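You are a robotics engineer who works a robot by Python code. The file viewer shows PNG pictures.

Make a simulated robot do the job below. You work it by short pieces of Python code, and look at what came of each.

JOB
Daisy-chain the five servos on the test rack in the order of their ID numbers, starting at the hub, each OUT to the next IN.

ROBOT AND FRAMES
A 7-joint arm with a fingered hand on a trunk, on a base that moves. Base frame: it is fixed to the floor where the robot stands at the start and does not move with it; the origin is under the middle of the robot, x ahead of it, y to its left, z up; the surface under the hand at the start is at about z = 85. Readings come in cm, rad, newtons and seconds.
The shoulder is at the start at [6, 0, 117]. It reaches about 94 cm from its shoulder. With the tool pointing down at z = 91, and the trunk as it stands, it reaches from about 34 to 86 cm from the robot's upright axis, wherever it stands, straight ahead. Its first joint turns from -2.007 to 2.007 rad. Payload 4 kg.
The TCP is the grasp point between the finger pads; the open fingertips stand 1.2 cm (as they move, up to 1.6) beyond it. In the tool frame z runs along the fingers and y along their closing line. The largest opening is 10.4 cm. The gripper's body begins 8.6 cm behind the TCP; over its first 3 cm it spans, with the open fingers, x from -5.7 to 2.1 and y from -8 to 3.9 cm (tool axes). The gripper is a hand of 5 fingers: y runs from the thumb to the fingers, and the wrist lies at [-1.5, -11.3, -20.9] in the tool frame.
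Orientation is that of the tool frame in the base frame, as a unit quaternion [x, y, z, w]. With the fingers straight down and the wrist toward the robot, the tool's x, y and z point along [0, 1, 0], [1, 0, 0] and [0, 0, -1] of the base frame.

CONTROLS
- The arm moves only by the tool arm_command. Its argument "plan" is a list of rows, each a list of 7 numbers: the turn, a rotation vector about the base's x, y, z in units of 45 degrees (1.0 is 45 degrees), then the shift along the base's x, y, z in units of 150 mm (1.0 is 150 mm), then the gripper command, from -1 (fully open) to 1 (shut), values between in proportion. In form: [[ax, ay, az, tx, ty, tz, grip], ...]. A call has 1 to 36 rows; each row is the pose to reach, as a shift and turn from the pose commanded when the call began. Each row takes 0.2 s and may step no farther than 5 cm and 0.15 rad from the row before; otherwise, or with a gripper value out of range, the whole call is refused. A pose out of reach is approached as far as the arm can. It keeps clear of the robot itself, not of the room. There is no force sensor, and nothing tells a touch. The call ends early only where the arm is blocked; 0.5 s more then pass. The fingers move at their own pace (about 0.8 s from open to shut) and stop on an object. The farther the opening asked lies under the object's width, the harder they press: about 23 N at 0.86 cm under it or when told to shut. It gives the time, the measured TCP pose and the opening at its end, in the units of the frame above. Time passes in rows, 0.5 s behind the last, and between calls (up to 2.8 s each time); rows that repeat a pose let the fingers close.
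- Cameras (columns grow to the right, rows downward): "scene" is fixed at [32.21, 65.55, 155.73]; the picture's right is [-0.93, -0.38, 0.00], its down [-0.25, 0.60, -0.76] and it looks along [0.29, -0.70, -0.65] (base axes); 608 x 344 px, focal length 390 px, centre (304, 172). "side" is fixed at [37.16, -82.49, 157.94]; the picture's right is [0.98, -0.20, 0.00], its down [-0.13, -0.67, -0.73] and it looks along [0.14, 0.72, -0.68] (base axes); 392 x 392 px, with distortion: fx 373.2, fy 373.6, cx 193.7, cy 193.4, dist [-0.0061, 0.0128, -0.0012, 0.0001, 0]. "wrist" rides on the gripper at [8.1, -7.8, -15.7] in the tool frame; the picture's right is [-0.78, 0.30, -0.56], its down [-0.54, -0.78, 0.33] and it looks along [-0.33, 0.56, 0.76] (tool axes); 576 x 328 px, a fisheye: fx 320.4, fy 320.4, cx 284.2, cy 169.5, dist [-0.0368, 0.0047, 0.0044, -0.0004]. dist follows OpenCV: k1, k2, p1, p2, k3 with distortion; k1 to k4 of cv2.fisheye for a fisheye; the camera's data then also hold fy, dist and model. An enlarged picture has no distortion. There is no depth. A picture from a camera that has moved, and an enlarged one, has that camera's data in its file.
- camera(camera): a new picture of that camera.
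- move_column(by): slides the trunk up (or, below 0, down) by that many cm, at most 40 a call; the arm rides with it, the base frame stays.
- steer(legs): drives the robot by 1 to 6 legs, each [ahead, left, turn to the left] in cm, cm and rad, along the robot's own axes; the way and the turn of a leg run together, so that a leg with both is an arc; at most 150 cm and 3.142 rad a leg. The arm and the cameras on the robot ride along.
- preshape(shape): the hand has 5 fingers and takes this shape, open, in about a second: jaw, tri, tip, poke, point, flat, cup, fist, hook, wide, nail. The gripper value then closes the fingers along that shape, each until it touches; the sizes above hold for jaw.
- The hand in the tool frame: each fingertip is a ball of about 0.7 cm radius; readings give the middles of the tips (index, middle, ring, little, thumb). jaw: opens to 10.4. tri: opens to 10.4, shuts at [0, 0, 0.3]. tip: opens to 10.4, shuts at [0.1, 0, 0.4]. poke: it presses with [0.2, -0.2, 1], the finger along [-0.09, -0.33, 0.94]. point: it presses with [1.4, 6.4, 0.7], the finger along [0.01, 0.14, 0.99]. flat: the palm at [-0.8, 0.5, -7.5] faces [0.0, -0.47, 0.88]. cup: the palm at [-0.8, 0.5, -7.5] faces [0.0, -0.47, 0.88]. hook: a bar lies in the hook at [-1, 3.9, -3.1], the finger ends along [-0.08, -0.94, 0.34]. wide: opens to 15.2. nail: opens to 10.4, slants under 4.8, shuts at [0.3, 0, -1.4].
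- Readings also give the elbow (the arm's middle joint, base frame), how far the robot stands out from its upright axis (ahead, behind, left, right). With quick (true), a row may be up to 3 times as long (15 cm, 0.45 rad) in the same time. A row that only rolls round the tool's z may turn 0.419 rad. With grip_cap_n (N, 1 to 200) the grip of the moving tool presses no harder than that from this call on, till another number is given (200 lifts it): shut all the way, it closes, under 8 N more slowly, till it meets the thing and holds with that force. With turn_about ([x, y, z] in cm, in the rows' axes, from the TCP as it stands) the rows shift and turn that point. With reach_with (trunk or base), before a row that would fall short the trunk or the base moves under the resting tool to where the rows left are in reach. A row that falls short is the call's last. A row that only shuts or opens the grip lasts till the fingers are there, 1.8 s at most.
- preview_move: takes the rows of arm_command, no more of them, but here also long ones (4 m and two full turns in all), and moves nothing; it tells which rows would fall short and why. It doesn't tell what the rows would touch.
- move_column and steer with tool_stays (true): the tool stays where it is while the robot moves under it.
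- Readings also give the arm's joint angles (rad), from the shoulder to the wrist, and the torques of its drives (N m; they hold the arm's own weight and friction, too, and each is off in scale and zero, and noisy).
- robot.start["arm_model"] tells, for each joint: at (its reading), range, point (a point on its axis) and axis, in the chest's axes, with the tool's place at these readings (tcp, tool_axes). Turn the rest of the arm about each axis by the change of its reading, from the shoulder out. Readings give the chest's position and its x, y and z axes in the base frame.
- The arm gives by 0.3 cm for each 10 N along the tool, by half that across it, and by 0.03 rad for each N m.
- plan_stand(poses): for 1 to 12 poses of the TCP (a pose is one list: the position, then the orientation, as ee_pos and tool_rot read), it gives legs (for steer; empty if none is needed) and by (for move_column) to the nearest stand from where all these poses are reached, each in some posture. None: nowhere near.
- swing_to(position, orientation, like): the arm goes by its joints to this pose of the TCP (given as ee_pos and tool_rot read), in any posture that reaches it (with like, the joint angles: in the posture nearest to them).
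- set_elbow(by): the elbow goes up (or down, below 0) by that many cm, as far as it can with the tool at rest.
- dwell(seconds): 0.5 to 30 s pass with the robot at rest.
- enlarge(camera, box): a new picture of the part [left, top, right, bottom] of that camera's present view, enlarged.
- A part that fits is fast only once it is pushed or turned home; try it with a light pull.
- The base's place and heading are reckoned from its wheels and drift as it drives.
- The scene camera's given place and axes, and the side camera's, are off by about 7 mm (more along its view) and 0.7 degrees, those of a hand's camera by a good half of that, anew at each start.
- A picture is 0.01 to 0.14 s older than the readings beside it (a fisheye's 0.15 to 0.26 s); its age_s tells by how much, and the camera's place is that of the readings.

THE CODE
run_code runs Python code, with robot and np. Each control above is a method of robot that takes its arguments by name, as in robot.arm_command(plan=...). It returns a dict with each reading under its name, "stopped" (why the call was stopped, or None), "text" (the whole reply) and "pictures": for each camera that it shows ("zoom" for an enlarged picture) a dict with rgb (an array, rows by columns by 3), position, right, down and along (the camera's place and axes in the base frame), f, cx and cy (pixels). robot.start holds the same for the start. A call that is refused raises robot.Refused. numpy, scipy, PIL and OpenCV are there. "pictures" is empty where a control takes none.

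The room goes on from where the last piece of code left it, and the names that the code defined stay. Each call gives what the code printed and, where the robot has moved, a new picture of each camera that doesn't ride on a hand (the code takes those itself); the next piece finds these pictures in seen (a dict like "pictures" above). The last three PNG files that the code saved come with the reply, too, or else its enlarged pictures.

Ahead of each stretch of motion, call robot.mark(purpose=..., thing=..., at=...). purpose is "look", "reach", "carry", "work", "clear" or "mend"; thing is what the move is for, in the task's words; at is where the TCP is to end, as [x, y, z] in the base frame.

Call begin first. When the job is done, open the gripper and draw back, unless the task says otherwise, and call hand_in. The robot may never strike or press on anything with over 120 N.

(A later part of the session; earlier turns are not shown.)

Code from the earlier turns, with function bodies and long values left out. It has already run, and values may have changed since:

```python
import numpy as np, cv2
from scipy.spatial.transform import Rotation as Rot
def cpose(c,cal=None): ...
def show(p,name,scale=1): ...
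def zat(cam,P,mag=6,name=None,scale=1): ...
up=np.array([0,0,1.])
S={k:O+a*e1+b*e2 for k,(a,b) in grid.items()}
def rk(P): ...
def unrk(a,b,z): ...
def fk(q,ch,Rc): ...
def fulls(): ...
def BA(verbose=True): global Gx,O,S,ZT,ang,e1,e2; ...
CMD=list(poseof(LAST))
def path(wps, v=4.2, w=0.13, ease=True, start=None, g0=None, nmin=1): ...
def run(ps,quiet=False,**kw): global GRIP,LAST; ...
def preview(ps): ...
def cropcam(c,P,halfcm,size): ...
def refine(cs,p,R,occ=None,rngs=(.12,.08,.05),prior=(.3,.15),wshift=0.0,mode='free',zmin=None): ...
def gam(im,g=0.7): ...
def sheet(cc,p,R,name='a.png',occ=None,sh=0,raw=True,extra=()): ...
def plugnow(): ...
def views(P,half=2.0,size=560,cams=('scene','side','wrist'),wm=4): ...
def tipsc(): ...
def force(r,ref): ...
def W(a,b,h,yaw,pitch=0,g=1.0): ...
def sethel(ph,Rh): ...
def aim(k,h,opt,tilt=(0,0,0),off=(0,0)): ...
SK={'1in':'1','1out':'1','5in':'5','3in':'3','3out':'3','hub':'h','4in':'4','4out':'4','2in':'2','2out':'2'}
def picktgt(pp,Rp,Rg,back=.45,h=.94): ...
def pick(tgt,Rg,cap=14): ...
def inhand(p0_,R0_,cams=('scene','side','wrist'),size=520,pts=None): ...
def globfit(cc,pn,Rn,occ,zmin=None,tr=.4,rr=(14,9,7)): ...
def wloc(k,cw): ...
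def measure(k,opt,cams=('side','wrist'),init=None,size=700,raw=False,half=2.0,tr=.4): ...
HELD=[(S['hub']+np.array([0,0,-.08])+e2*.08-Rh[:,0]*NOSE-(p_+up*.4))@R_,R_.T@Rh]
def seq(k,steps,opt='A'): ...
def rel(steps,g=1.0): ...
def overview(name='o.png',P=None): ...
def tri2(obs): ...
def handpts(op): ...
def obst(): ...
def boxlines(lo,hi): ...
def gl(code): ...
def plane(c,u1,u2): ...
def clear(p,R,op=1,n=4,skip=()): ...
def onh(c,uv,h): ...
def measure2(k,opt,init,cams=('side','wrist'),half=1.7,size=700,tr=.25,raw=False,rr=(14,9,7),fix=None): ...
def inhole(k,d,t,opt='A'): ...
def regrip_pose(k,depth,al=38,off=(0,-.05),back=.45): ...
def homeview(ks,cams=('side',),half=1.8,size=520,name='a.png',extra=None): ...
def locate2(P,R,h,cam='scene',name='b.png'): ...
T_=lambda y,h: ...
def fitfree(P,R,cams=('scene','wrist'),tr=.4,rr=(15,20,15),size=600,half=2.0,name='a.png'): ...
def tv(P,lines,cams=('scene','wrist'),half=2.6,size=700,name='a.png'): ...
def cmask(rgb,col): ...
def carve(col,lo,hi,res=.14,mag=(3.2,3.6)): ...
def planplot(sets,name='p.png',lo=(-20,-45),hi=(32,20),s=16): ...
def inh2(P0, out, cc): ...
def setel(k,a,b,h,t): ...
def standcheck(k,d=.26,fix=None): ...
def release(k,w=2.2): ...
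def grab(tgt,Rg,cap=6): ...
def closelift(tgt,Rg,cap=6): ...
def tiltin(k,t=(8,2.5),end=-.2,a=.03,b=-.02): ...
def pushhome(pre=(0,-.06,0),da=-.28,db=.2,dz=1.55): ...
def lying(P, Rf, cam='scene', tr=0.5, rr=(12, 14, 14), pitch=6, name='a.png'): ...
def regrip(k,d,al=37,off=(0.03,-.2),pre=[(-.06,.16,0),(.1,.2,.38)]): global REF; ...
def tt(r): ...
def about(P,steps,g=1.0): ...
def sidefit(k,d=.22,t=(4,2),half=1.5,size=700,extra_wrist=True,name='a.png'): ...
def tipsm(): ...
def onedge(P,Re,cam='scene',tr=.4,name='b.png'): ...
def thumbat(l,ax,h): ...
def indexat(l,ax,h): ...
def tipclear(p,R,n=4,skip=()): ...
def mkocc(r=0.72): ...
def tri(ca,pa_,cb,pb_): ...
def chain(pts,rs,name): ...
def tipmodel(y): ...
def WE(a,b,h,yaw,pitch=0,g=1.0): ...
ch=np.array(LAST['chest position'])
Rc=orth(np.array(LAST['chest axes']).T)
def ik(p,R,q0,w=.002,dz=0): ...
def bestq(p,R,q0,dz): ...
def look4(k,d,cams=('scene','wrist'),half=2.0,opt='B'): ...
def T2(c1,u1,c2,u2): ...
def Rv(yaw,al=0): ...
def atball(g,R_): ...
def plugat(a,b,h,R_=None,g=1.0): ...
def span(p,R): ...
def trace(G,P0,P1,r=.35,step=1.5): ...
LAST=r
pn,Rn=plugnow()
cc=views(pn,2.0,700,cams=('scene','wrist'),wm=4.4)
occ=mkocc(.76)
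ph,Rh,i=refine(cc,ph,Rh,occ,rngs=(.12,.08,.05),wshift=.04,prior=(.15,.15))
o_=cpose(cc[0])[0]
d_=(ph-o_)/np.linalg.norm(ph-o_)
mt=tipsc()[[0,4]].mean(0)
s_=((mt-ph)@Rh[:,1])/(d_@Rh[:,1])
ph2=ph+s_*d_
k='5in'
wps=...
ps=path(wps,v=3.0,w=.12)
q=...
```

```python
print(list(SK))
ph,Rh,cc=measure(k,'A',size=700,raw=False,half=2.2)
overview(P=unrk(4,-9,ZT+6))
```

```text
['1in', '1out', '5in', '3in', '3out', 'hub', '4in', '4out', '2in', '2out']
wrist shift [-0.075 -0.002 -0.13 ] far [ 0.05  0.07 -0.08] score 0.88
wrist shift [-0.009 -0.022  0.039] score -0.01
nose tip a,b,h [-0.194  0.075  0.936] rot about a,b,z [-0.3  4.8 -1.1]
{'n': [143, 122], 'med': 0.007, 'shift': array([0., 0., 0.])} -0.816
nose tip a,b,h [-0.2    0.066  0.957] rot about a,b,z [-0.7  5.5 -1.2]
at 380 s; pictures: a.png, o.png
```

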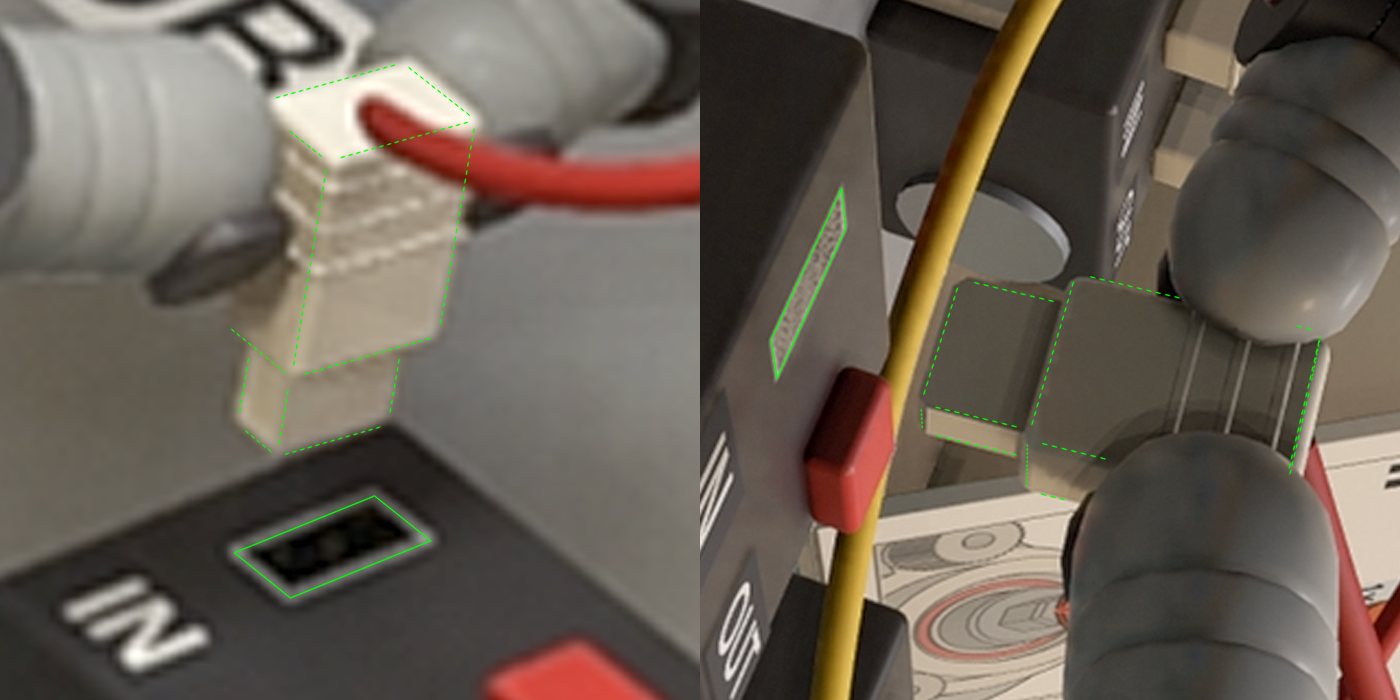

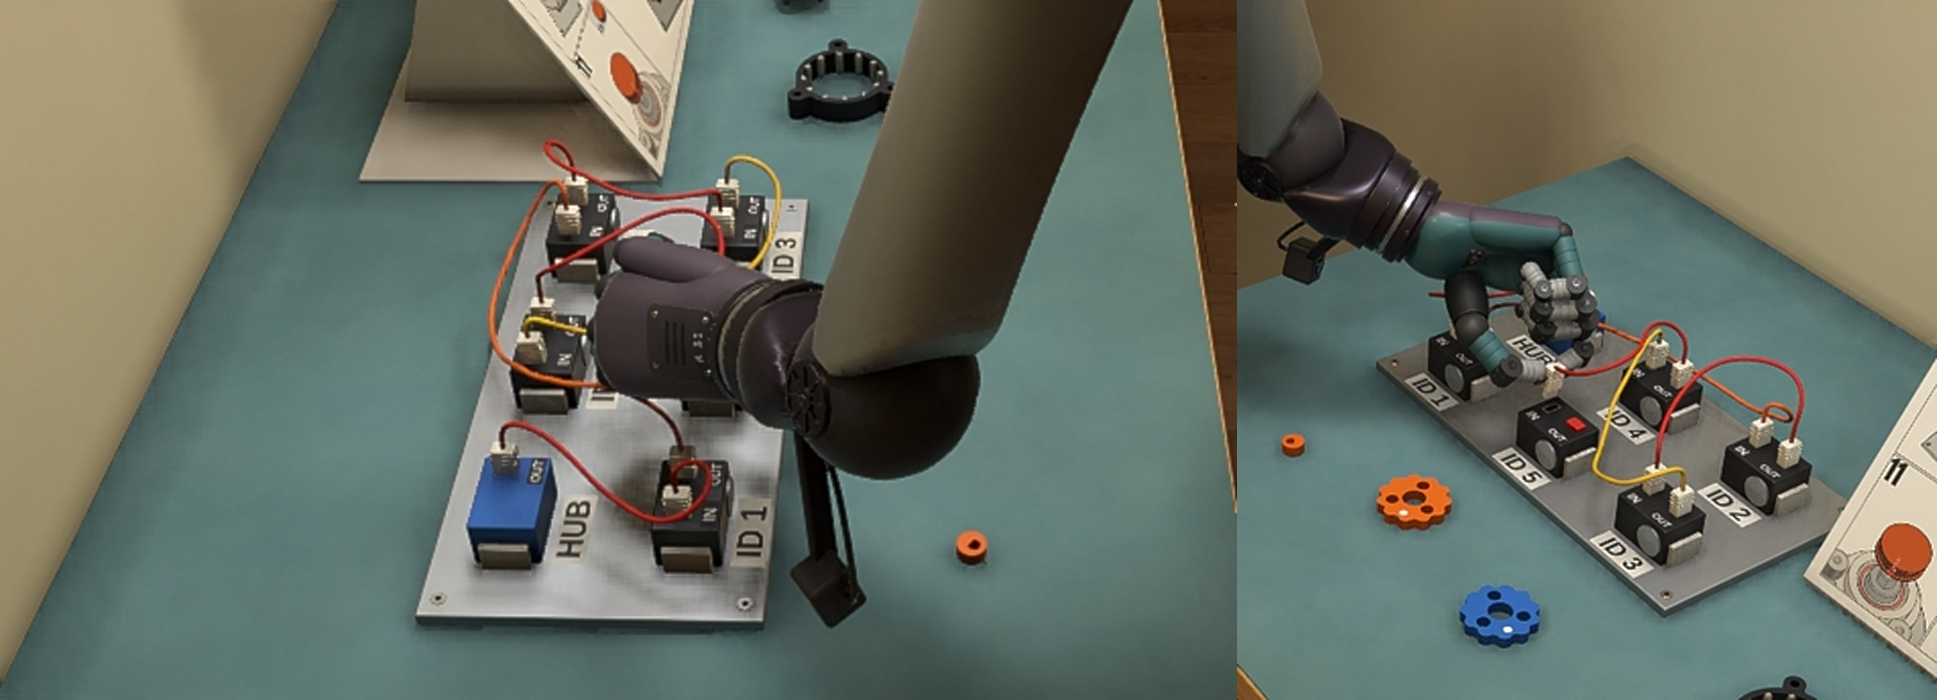

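```python
sethel(ph,Rh)
ps=seq(k,[(-.08,.03,.65,(0,2.5,-.5)),(0,0,.32,(0,.3,0)),(0,0,.18,(0,0,0))],'A')
print(clear(*aim(k,-.5,'A'),0)); preview(ps)
robot.mark(purpose='carry',thing='last red plug to ID5 IN',at=[float(x) for x in ps[-1][0]])
r=run(ps); REF=LAST
```

```text
[(0.57, 'ID5', 'index'), (1.64, 'ID5f', 'index'), (1.69, 'ID5h', 'nails'), (1.86, 'cap', 'nails')]
every row is in reach
fingertips at the last pose, as now bent (base frame): [[69.5, 9.0, 90.7], [67.1, 10.9, 93.8], [66.8, 10.6, 95.7], [66.7, 10.3, 97.0], [67.3, 8.2, 90.7]]
t 381.0 tcp [  0.123 -11.43   90.32 ] err [-0.078  0.006  0.169] rot [-0.13  0.18  0.05] w 0.67 tips [0.42, 1.04, -1.26] [0.28, -1.27, -1.51] 
 q [-0.319, 0.983, -0.016, 1.934, 1.229, -1.061, -1.374] tau [-0.74, -21.01, -1.26, -1.7, -0.45, -0.82, 0.12] elbow [-20.   3. 137.]
["joints allow a turn about the tool's z of: [5.585, -1.047]"]
at 381 s; pictures: scene, side
```

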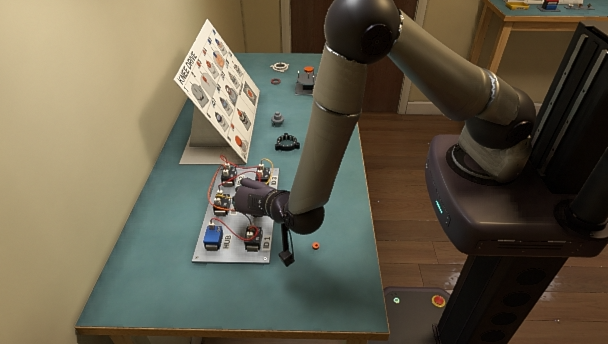

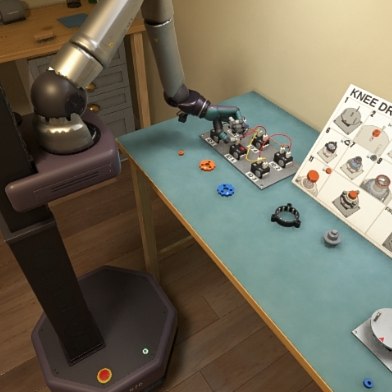

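```python
ph,Rh,cc=measure2(k,'A',plugnow())
```

```text
wrist shift [-0.177 -0.056 -0.149] far [ 0.12  0.16 -0.21] score 0.77
nose tip a,b,h [-0.036 -0.001  0.147] rot about a,b,z [ 1.6 -0.3  1.1]
nose tip a,b,h [-0.043  0.011  0.149] rot about a,b,z [1.9 0.4 0.4]
at 381 s; pictures: a.png
```

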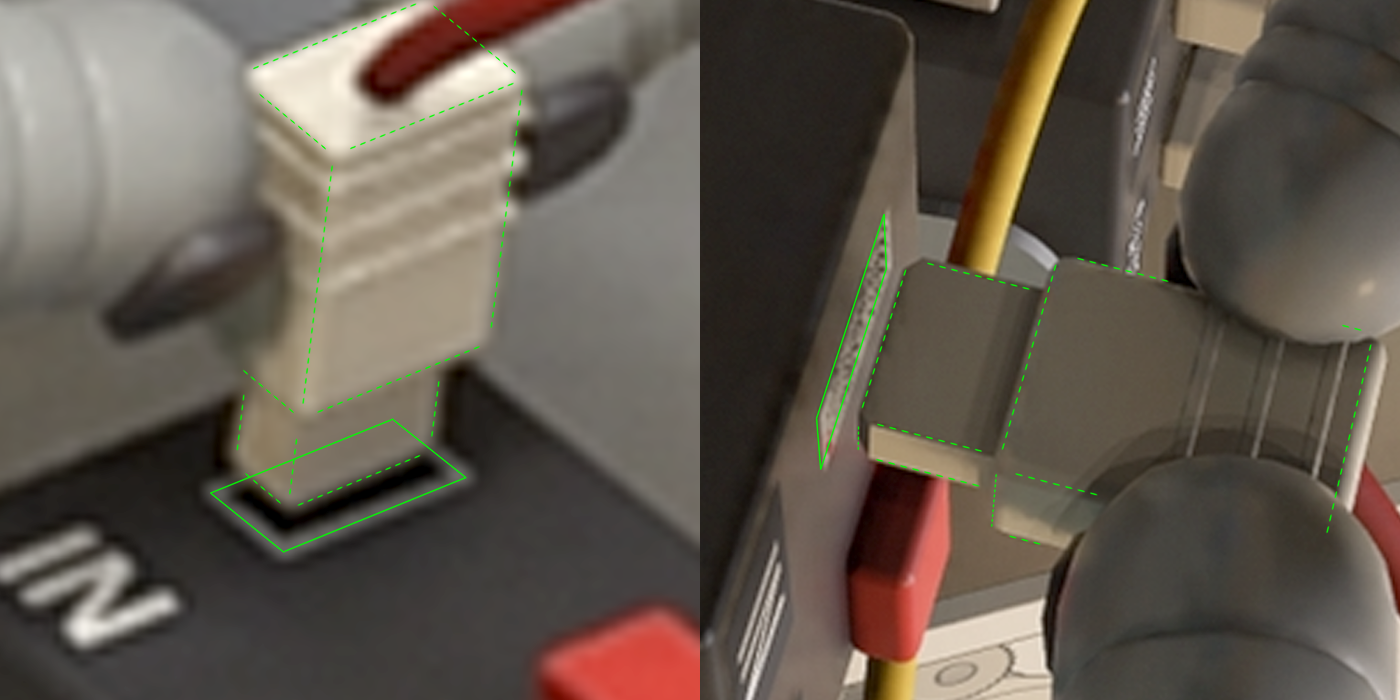

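```python
sethel(ph,Rh)
ps=seq(k,[(0,0,.04,(1.5,0,0)),(0,0,-.1,(1.2,0,0)),(0,0,-.25,(1,0,0)),(0,0,-.38,(1,0,0))],'A')
robot.mark(purpose='work',thing='last red plug into ID5 IN',at=[float(x) for x in ps[-1][0]])
r=run(ps,grip_cap_n=9); print(force(LAST,REF))
```

```text
t 382.6 tcp [  0.16  -11.337  89.84 ] err [-0.068  0.09   0.202] rot [-0.19 -0.12 -0.24] w 0.62 tips [0.4, 0.84, -1.29] [0.2, -1.26, -1.48] 
 q [-0.33, 1.009, -0.017, 1.915, 1.241, -1.086, -1.372] tau [-0.32, -18.79, -0.61, -1.5, -0.01, -0.25, 0.15] elbow [-19.   4. 136.]
["joints allow a turn about the tool's z of: [5.585, -0.873]"]
[-1.   0.9  5.3]
at 383 s; pictures: scene, side
```

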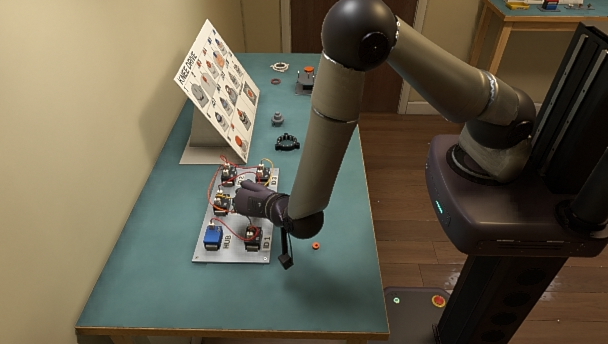

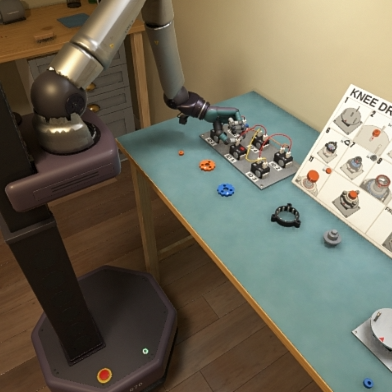

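```python
ph,Rh,cc=measure2(k,'A',inhole(k,.18,(1,0)))
print('tips in plug',((tipsm()[[0,4]]-ph)@Rh).round(2).tolist())
```

```text
wrist shift [-0.16  -0.053 -0.138] far [-0.01 -0.01  0.01] score 0.81
nose tip a,b,h [-0.001  0.045 -0.156] rot about a,b,z [2.4 0.3 1.7]
nose tip a,b,h [ 0.01   0.035 -0.141] rot about a,b,z [2.4 0.1 0. ]
tips in plug [[-0.21, -0.98, 0.49], [-0.32, 1.13, 0.59]]
at 383 s; pictures: a.png
```

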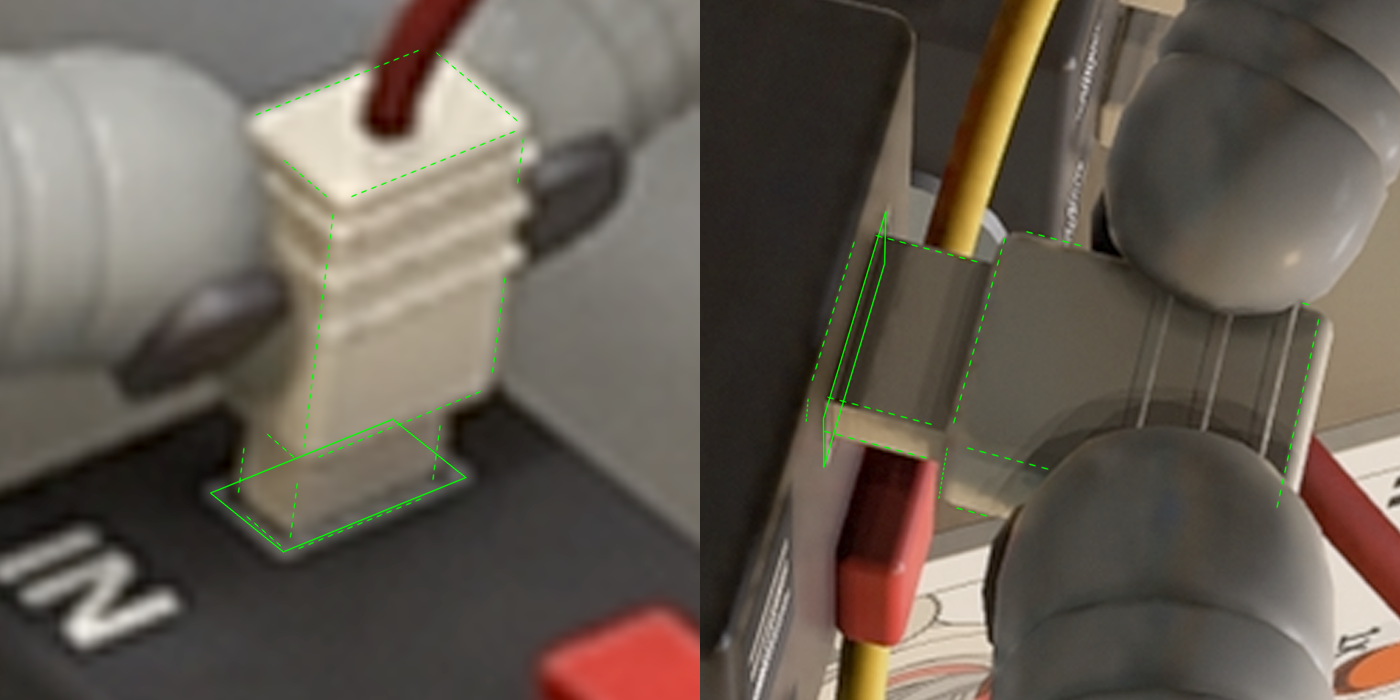

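```python
ps=rel([(0,.01,-.12),(-.02,.03,-.25),(-.04,.04,-.36)])
robot.mark(purpose='work',thing='last red plug into ID5 IN',at=[float(x) for x in ps[-1][0]])
r=run(ps,grip_cap_n=13); print(force(LAST,REF))
```

```text
t 383.4 tcp [  0.179 -11.452  89.67 ] err [-0.009 -0.065  0.392] rot [-0.24 -0.09 -0.16] w 0.65 tips [0.23, 0.84, -1.27] [0.22, -1.27, -1.65] 
 q [-0.332, 1.016, -0.017, 1.913, 1.239, -1.087, -1.367] tau [-0.38, -17.34, 0.27, -0.82, 0.18, 0.18, 0.21] elbow [-19.   4. 135.]
["joints allow a turn about the tool's z of: [5.585, -0.873]"]
[-0.1  0.4  8. ]
at 383 s; pictures: scene, side
```

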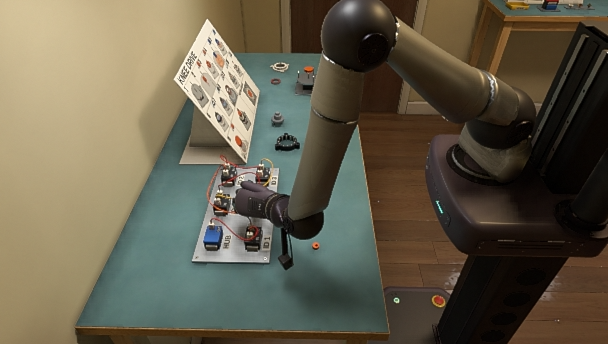

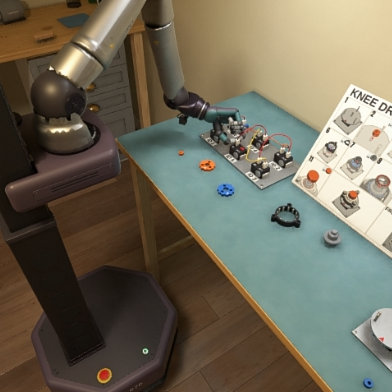

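```python
ph,Rh,cc=measure2(k,'A',inhole(k,.26,(2,0)))
print('tips in plug',((tipsm()[[0,4]]-ph)@Rh).round(2).tolist())
```

```text
wrist shift [-0.155 -0.054 -0.116] far [0.08 0.07 0.05] score 0.81
nose tip a,b,h [-0.004  0.057 -0.218] rot about a,b,z [ 2.6 -0.5  0.8]
nose tip a,b,h [-0.001  0.037 -0.203] rot about a,b,z [ 2.4 -0.3 -0.8]
tips in plug [[-0.23, -1.01, 0.29], [-0.29, 1.11, 0.61]]
at 383 s; pictures: a.png
```

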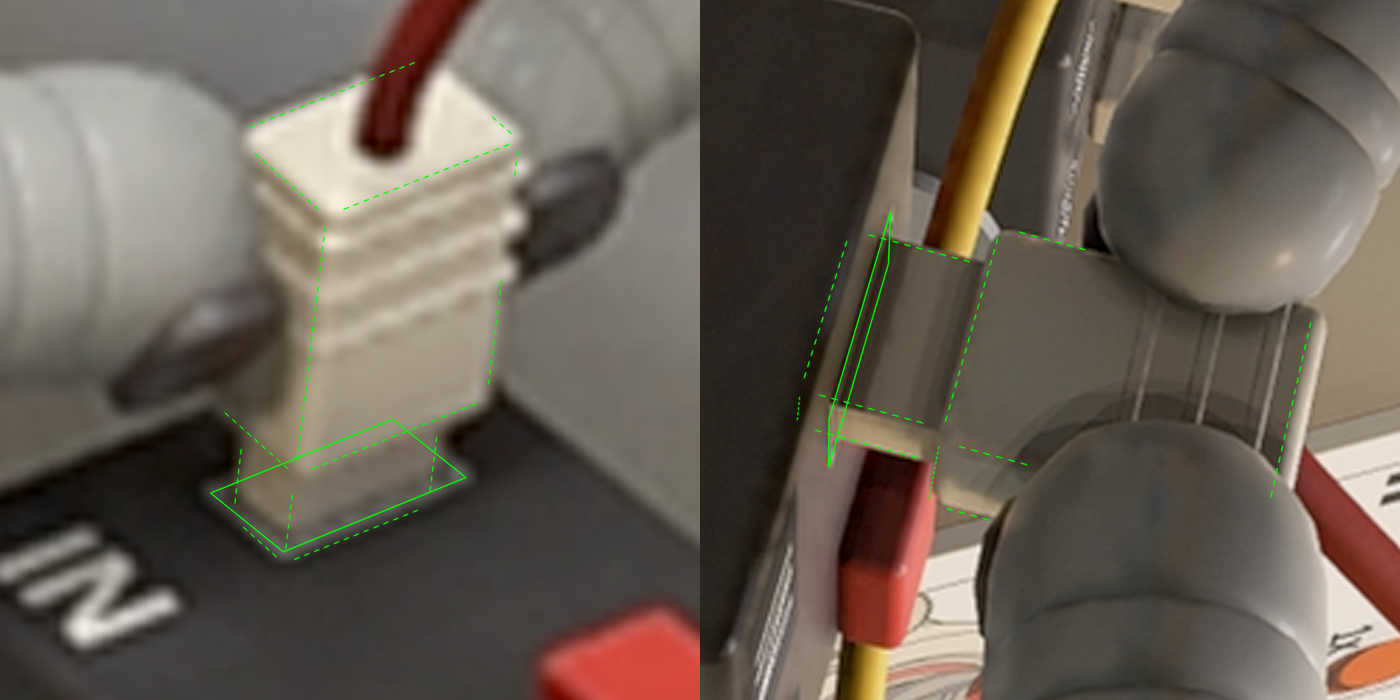

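```python
ps=rel([(0,.02,-.12),(-.01,.05,-.24),(-.02,.08,-.35)])
robot.mark(purpose='work',thing='last red plug into ID5 IN',at=[float(x) for x in ps[-1][0]])
r=run(ps,grip_cap_n=16); print(force(LAST,REF))
```

```text
t 384.3 tcp [  0.094 -11.258  89.34 ] err [-0.074  0.05   0.412] rot [-0.24 -0.09 -0.16] w 0.61 tips [0.23, 0.84, -1.27] [0.08, -1.3, -1.57] 
 q [-0.333, 1.025, -0.016, 1.908, 1.241, -1.091, -1.363] tau [-0.17, -17.41, 0.14, -0.45, 0.26, 0.18, 0.16] elbow [-19.   4. 135.]
["joints allow a turn about the tool's z of: [5.411, -0.873]"]
[0.8 0.6 7.4]
at 384 s; pictures: scene, side
```

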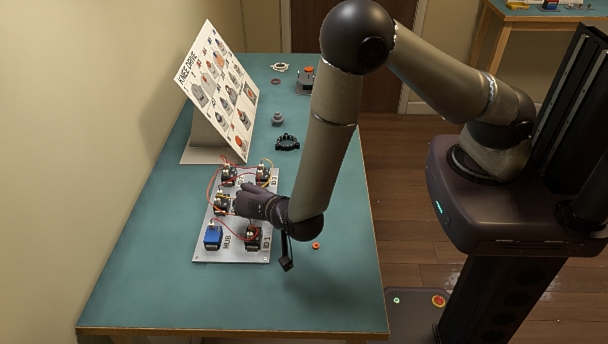

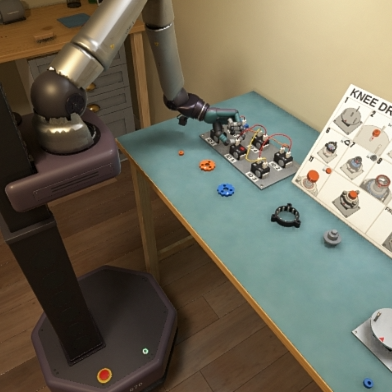

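```python
ph,Rh,cc=measure2(k,'A',inhole(k,.3,(2,0)))
print('tips in plug',((tipsm()[[0,4]]-ph)@Rh).round(2).tolist())
```

```text
wrist shift [-0.187 -0.057 -0.34 ] far [-0.06 -0.05 -0.04] score 0.82
nose tip a,b,h [-0.006  0.018 -0.396] rot about a,b,z [ 0.7  1.1 -2.1]
nose tip a,b,h [-0.009  0.038 -0.382] rot about a,b,z [ 1.6  1.2 -2.2]
tips in plug [[-0.1, -0.87, 0.47], [-0.19, 1.29, 0.59]]
at 384 s; pictures: a.png
```

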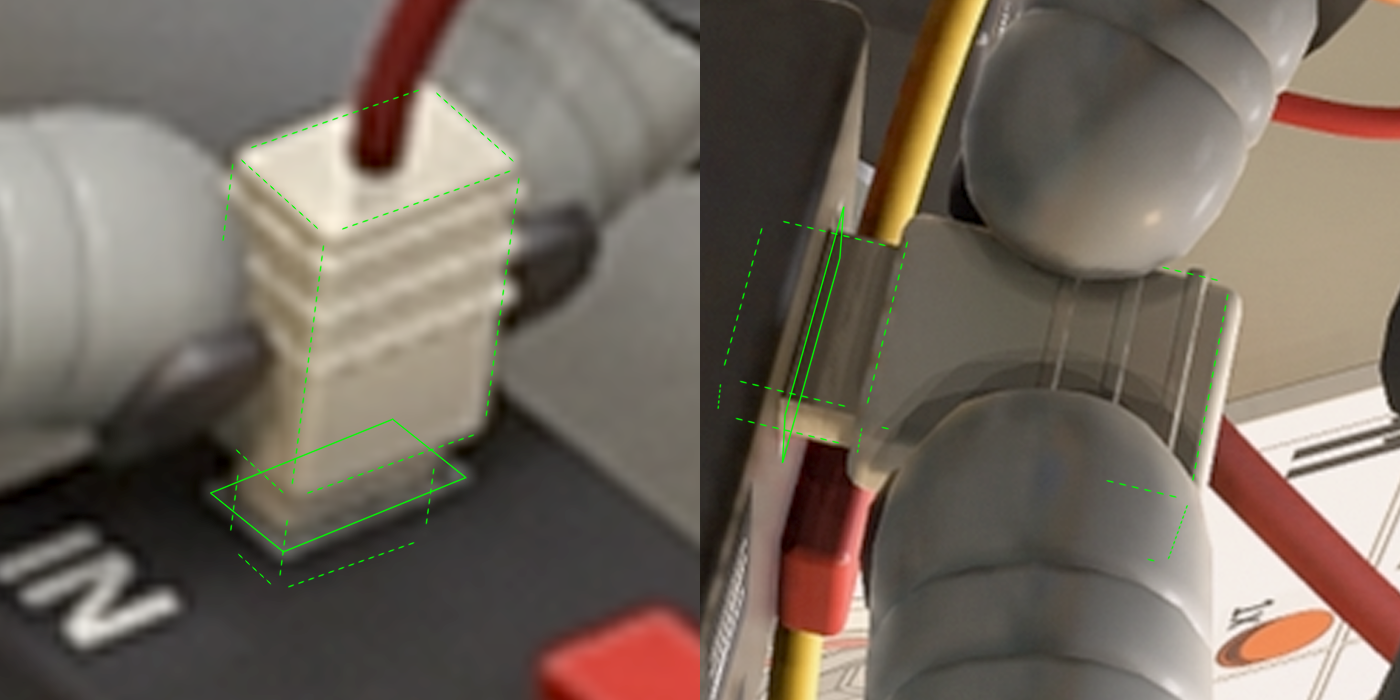

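```python
pt,Rt=regrip_pose(k,.36,al=37,off=(.03,-.1),back=.4)
robot.mark(purpose='reach',thing='last red plug in ID5 IN',at=[float(x) for x in pt])
regrip(k,.36,al=37,off=(.03,-.1),pre=[(.02,.02,.28)])
```

```text
6.277927229851762 [(0.03, 'ID5', 'index'), (1.07, 'ID5h', 'nails'), (1.09, 'ID5f', 'index')] [(0.81, 'ID5', 'thumb'), (1.34, 'ID5h', 'nails'), (1.8, 'cap', 'nails')]
t 386.4 tcp [  0.039 -11.837  89.67 ] err [0.009 0.033 0.177] rot [-0.01  0.12  0.01] w 2.16 tips [0.17, 1.79, -1.39] [0.28, -1.78, -1.6] 
 q [-0.272, 0.948, -0.005, 1.944, 1.215, -0.96, -1.408] tau [-0.58, -21.88, -0.51, -1.69, -0.22, -0.66, 0.05] elbow [-20.   2. 138.]
["joints allow a turn about the tool's z of: [5.585, -0.698]"]
at 386 s; pictures: scene, side
```

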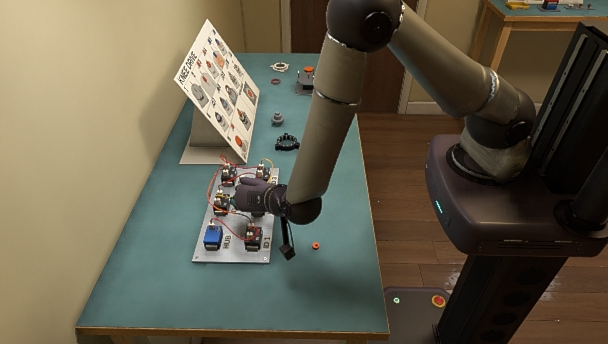

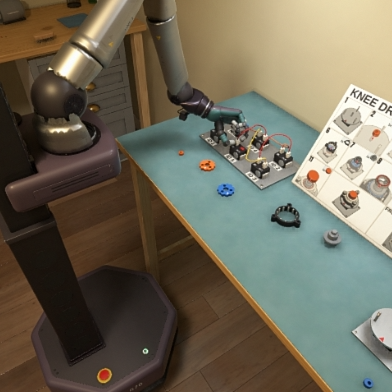

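```python
ph,Rh=standcheck(k,.36)
print('measured tips',((tipsm()[[0,4]]-ph)@Rh).round(2).tolist())
```

```text
wrist shift [-0.063 -0.003 -0.12 ] far [-0.01 -0.01  0.01] score 0.67
wrist shift [ 0.007  0.008 -0.   ] score 0.16
nose tip a,b,h [-0.013  0.034 -0.37 ] rot about a,b,z [ 2.4  0.3 -2.2]
nose tip a,b,h [-0.025  0.043 -0.366] rot about a,b,z [ 2.6  0.8 -2.2]
tips in plug frame [[-0.43, -1.82, -0.04], [-0.41, 1.75, 0.05]]
measured tips [[-0.6, -1.83, 0.0], [-0.59, 1.75, 0.09]]
at 386 s; pictures: a.png
```

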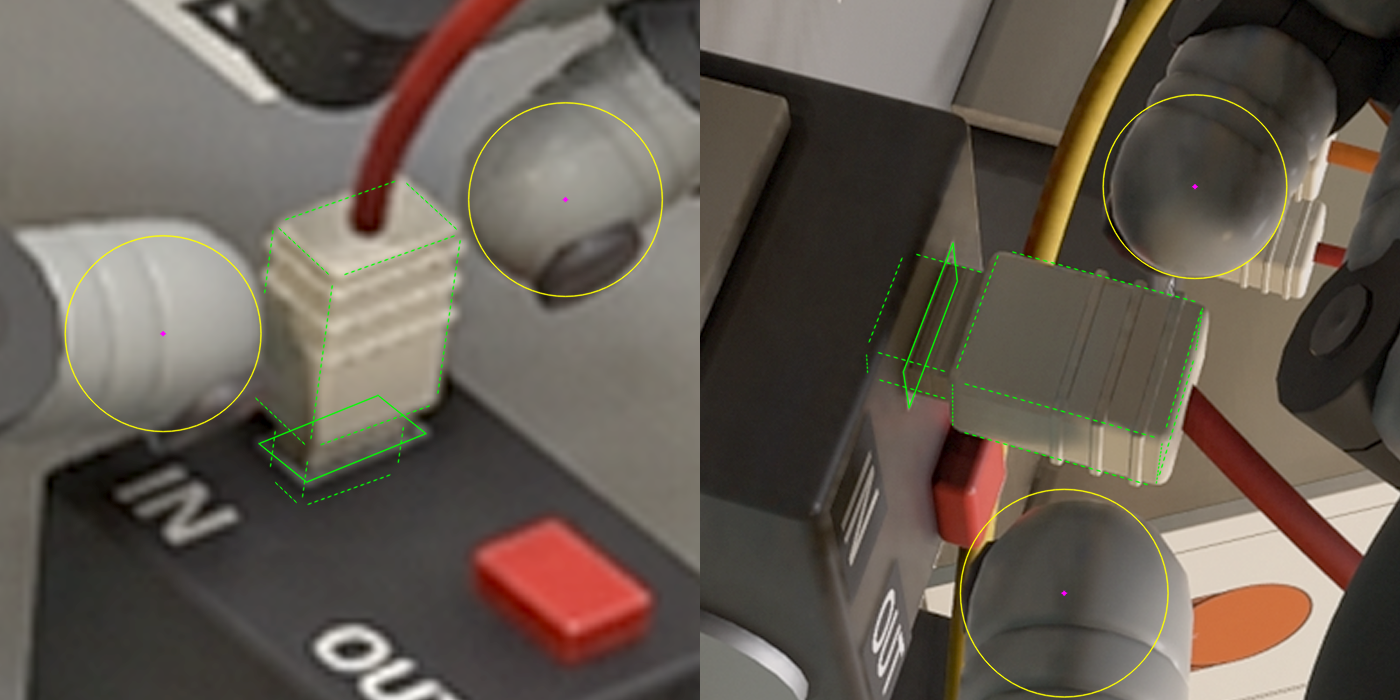

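```python
robot.mark(purpose='work',thing='last red plug into ID5 IN',at=[float(x) for x in CMD[0]-up*1.35])
pushhome(pre=(0,0,0),da=-.24,db=.17,dz=1.38)
```

```text
t 388.8 tcp [ -0.043 -11.881  89.05 ] err [ 0.167 -0.18   0.937] rot [ 0.1  -0.45 -0.06] w 0.73 tips [0.3, 1.13, -1.33] [0.09, -1.13, -1.75] 
 q [-0.274, 0.974, -0.007, 1.934, 1.204, -0.972, -1.382] tau [-0.76, -10.79, 3.95, 0.64, 0.65, 1.9, 0.33] elbow [-19.   2. 137.]
["joints allow a turn about the tool's z of: [5.585, -0.698]"]
[-2.2 -0.1 24.8]
at 389 s; pictures: scene, side
```

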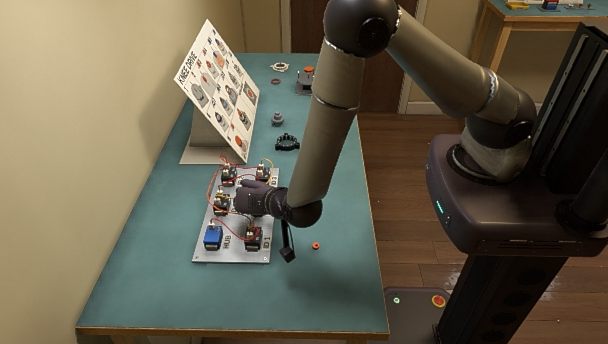

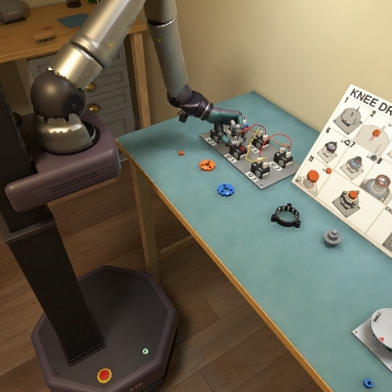

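```python
look4(k,.71,cams=('side','wrist'),opt='A')
```

```text
wrist shift [-0.13  -0.024 -0.205] far [-0.02 -0.02 -0.  ] score 0.71
at 389 s; pictures: a.png
```

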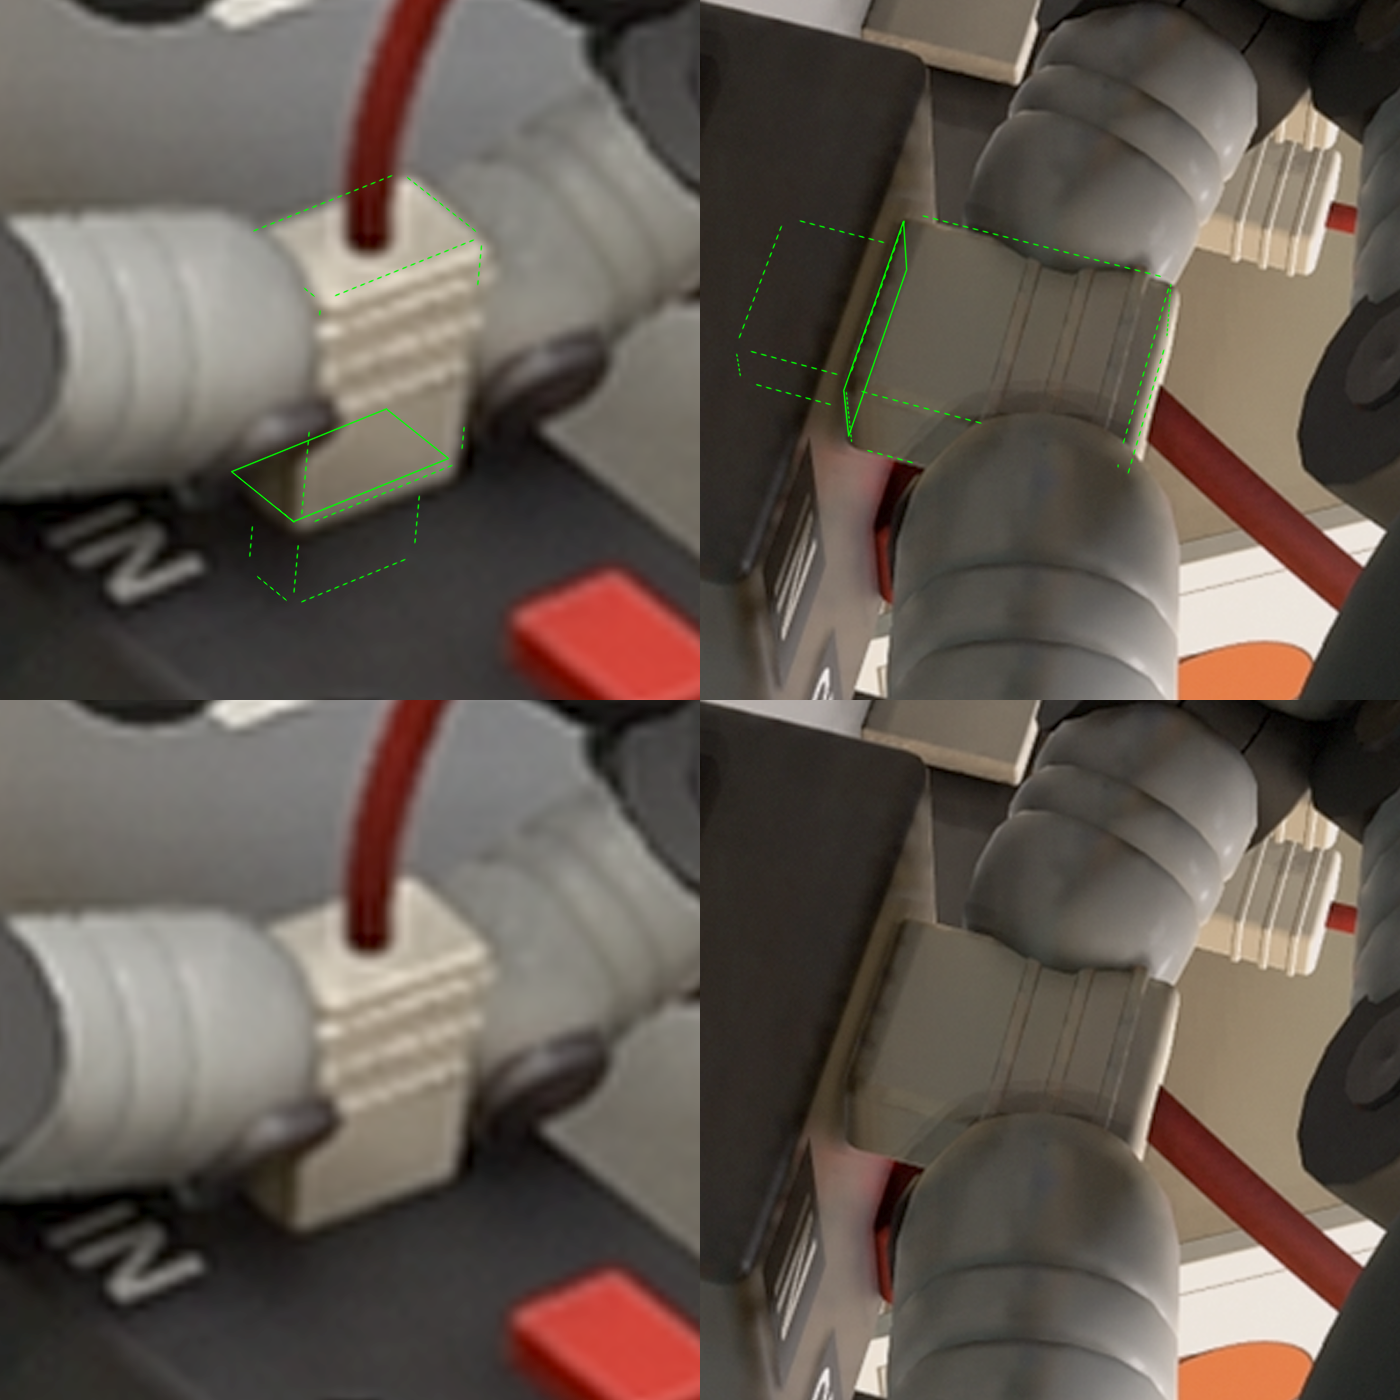

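```python
ps=rel([(.05,-.06,.4),(.1,-.12,.8),(.13,-.16,1.1)])
robot.mark(purpose='work',thing='last red plug in ID5 IN, light pull',at=[float(x) for x in ps[-1][0]])
r=run(ps); print(force(LAST,REF))
```

```text
t 389.8 tcp [ -0.069 -11.838  89.15 ] err [ 0.011  0.022 -0.063] rot [0.14 0.15 0.03] w 0.63 tips [0.28, 1.11, -1.32] [0.33, -1.11, -1.6] 
 q [-0.274, 0.956, -0.009, 1.944, 1.208, -0.962, -1.396] tau [-0.43, -22.15, -1.72, -1.02, -0.01, -1.24, 0.0] elbow [-20.   2. 137.]
["joints allow a turn about the tool's z of: [5.585, -0.698]"]
[ 1.9  1.  -2.3]
at 390 s; pictures: scene, side
```

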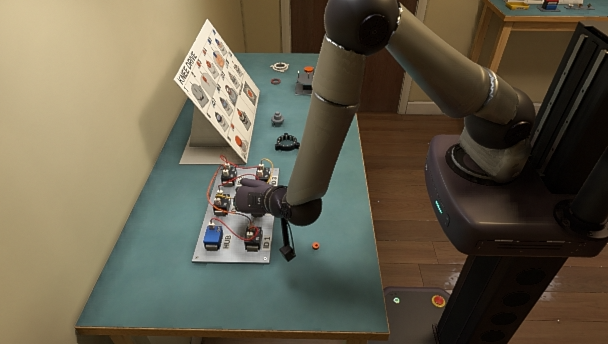

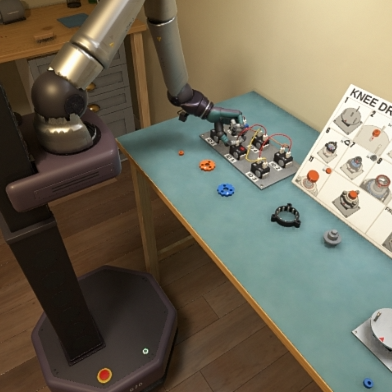

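```python
look4(k,.71,cams=('side','wrist'),opt='A')
fulls(); ims=[]
for kk in ['4in','4out','2in','2out','3in','3out']:
    c=cropcam(zat('wrist',S[kk]+up*.8,6),S[kk]+up*.8,1.8,400); ims.append(gam(c['rgb']))
show(np.vstack([np.hstack(ims[:3]),np.hstack(ims[3:])]),'b.png')
overview(P=unrk(4,-11,ZT+6))
```

```text
wrist shift [-0.033 -0.001 -0.071] far [-0.04 -0.05  0.02] score 0.68
at 390 s; pictures: a.png, b.png, o.png
```

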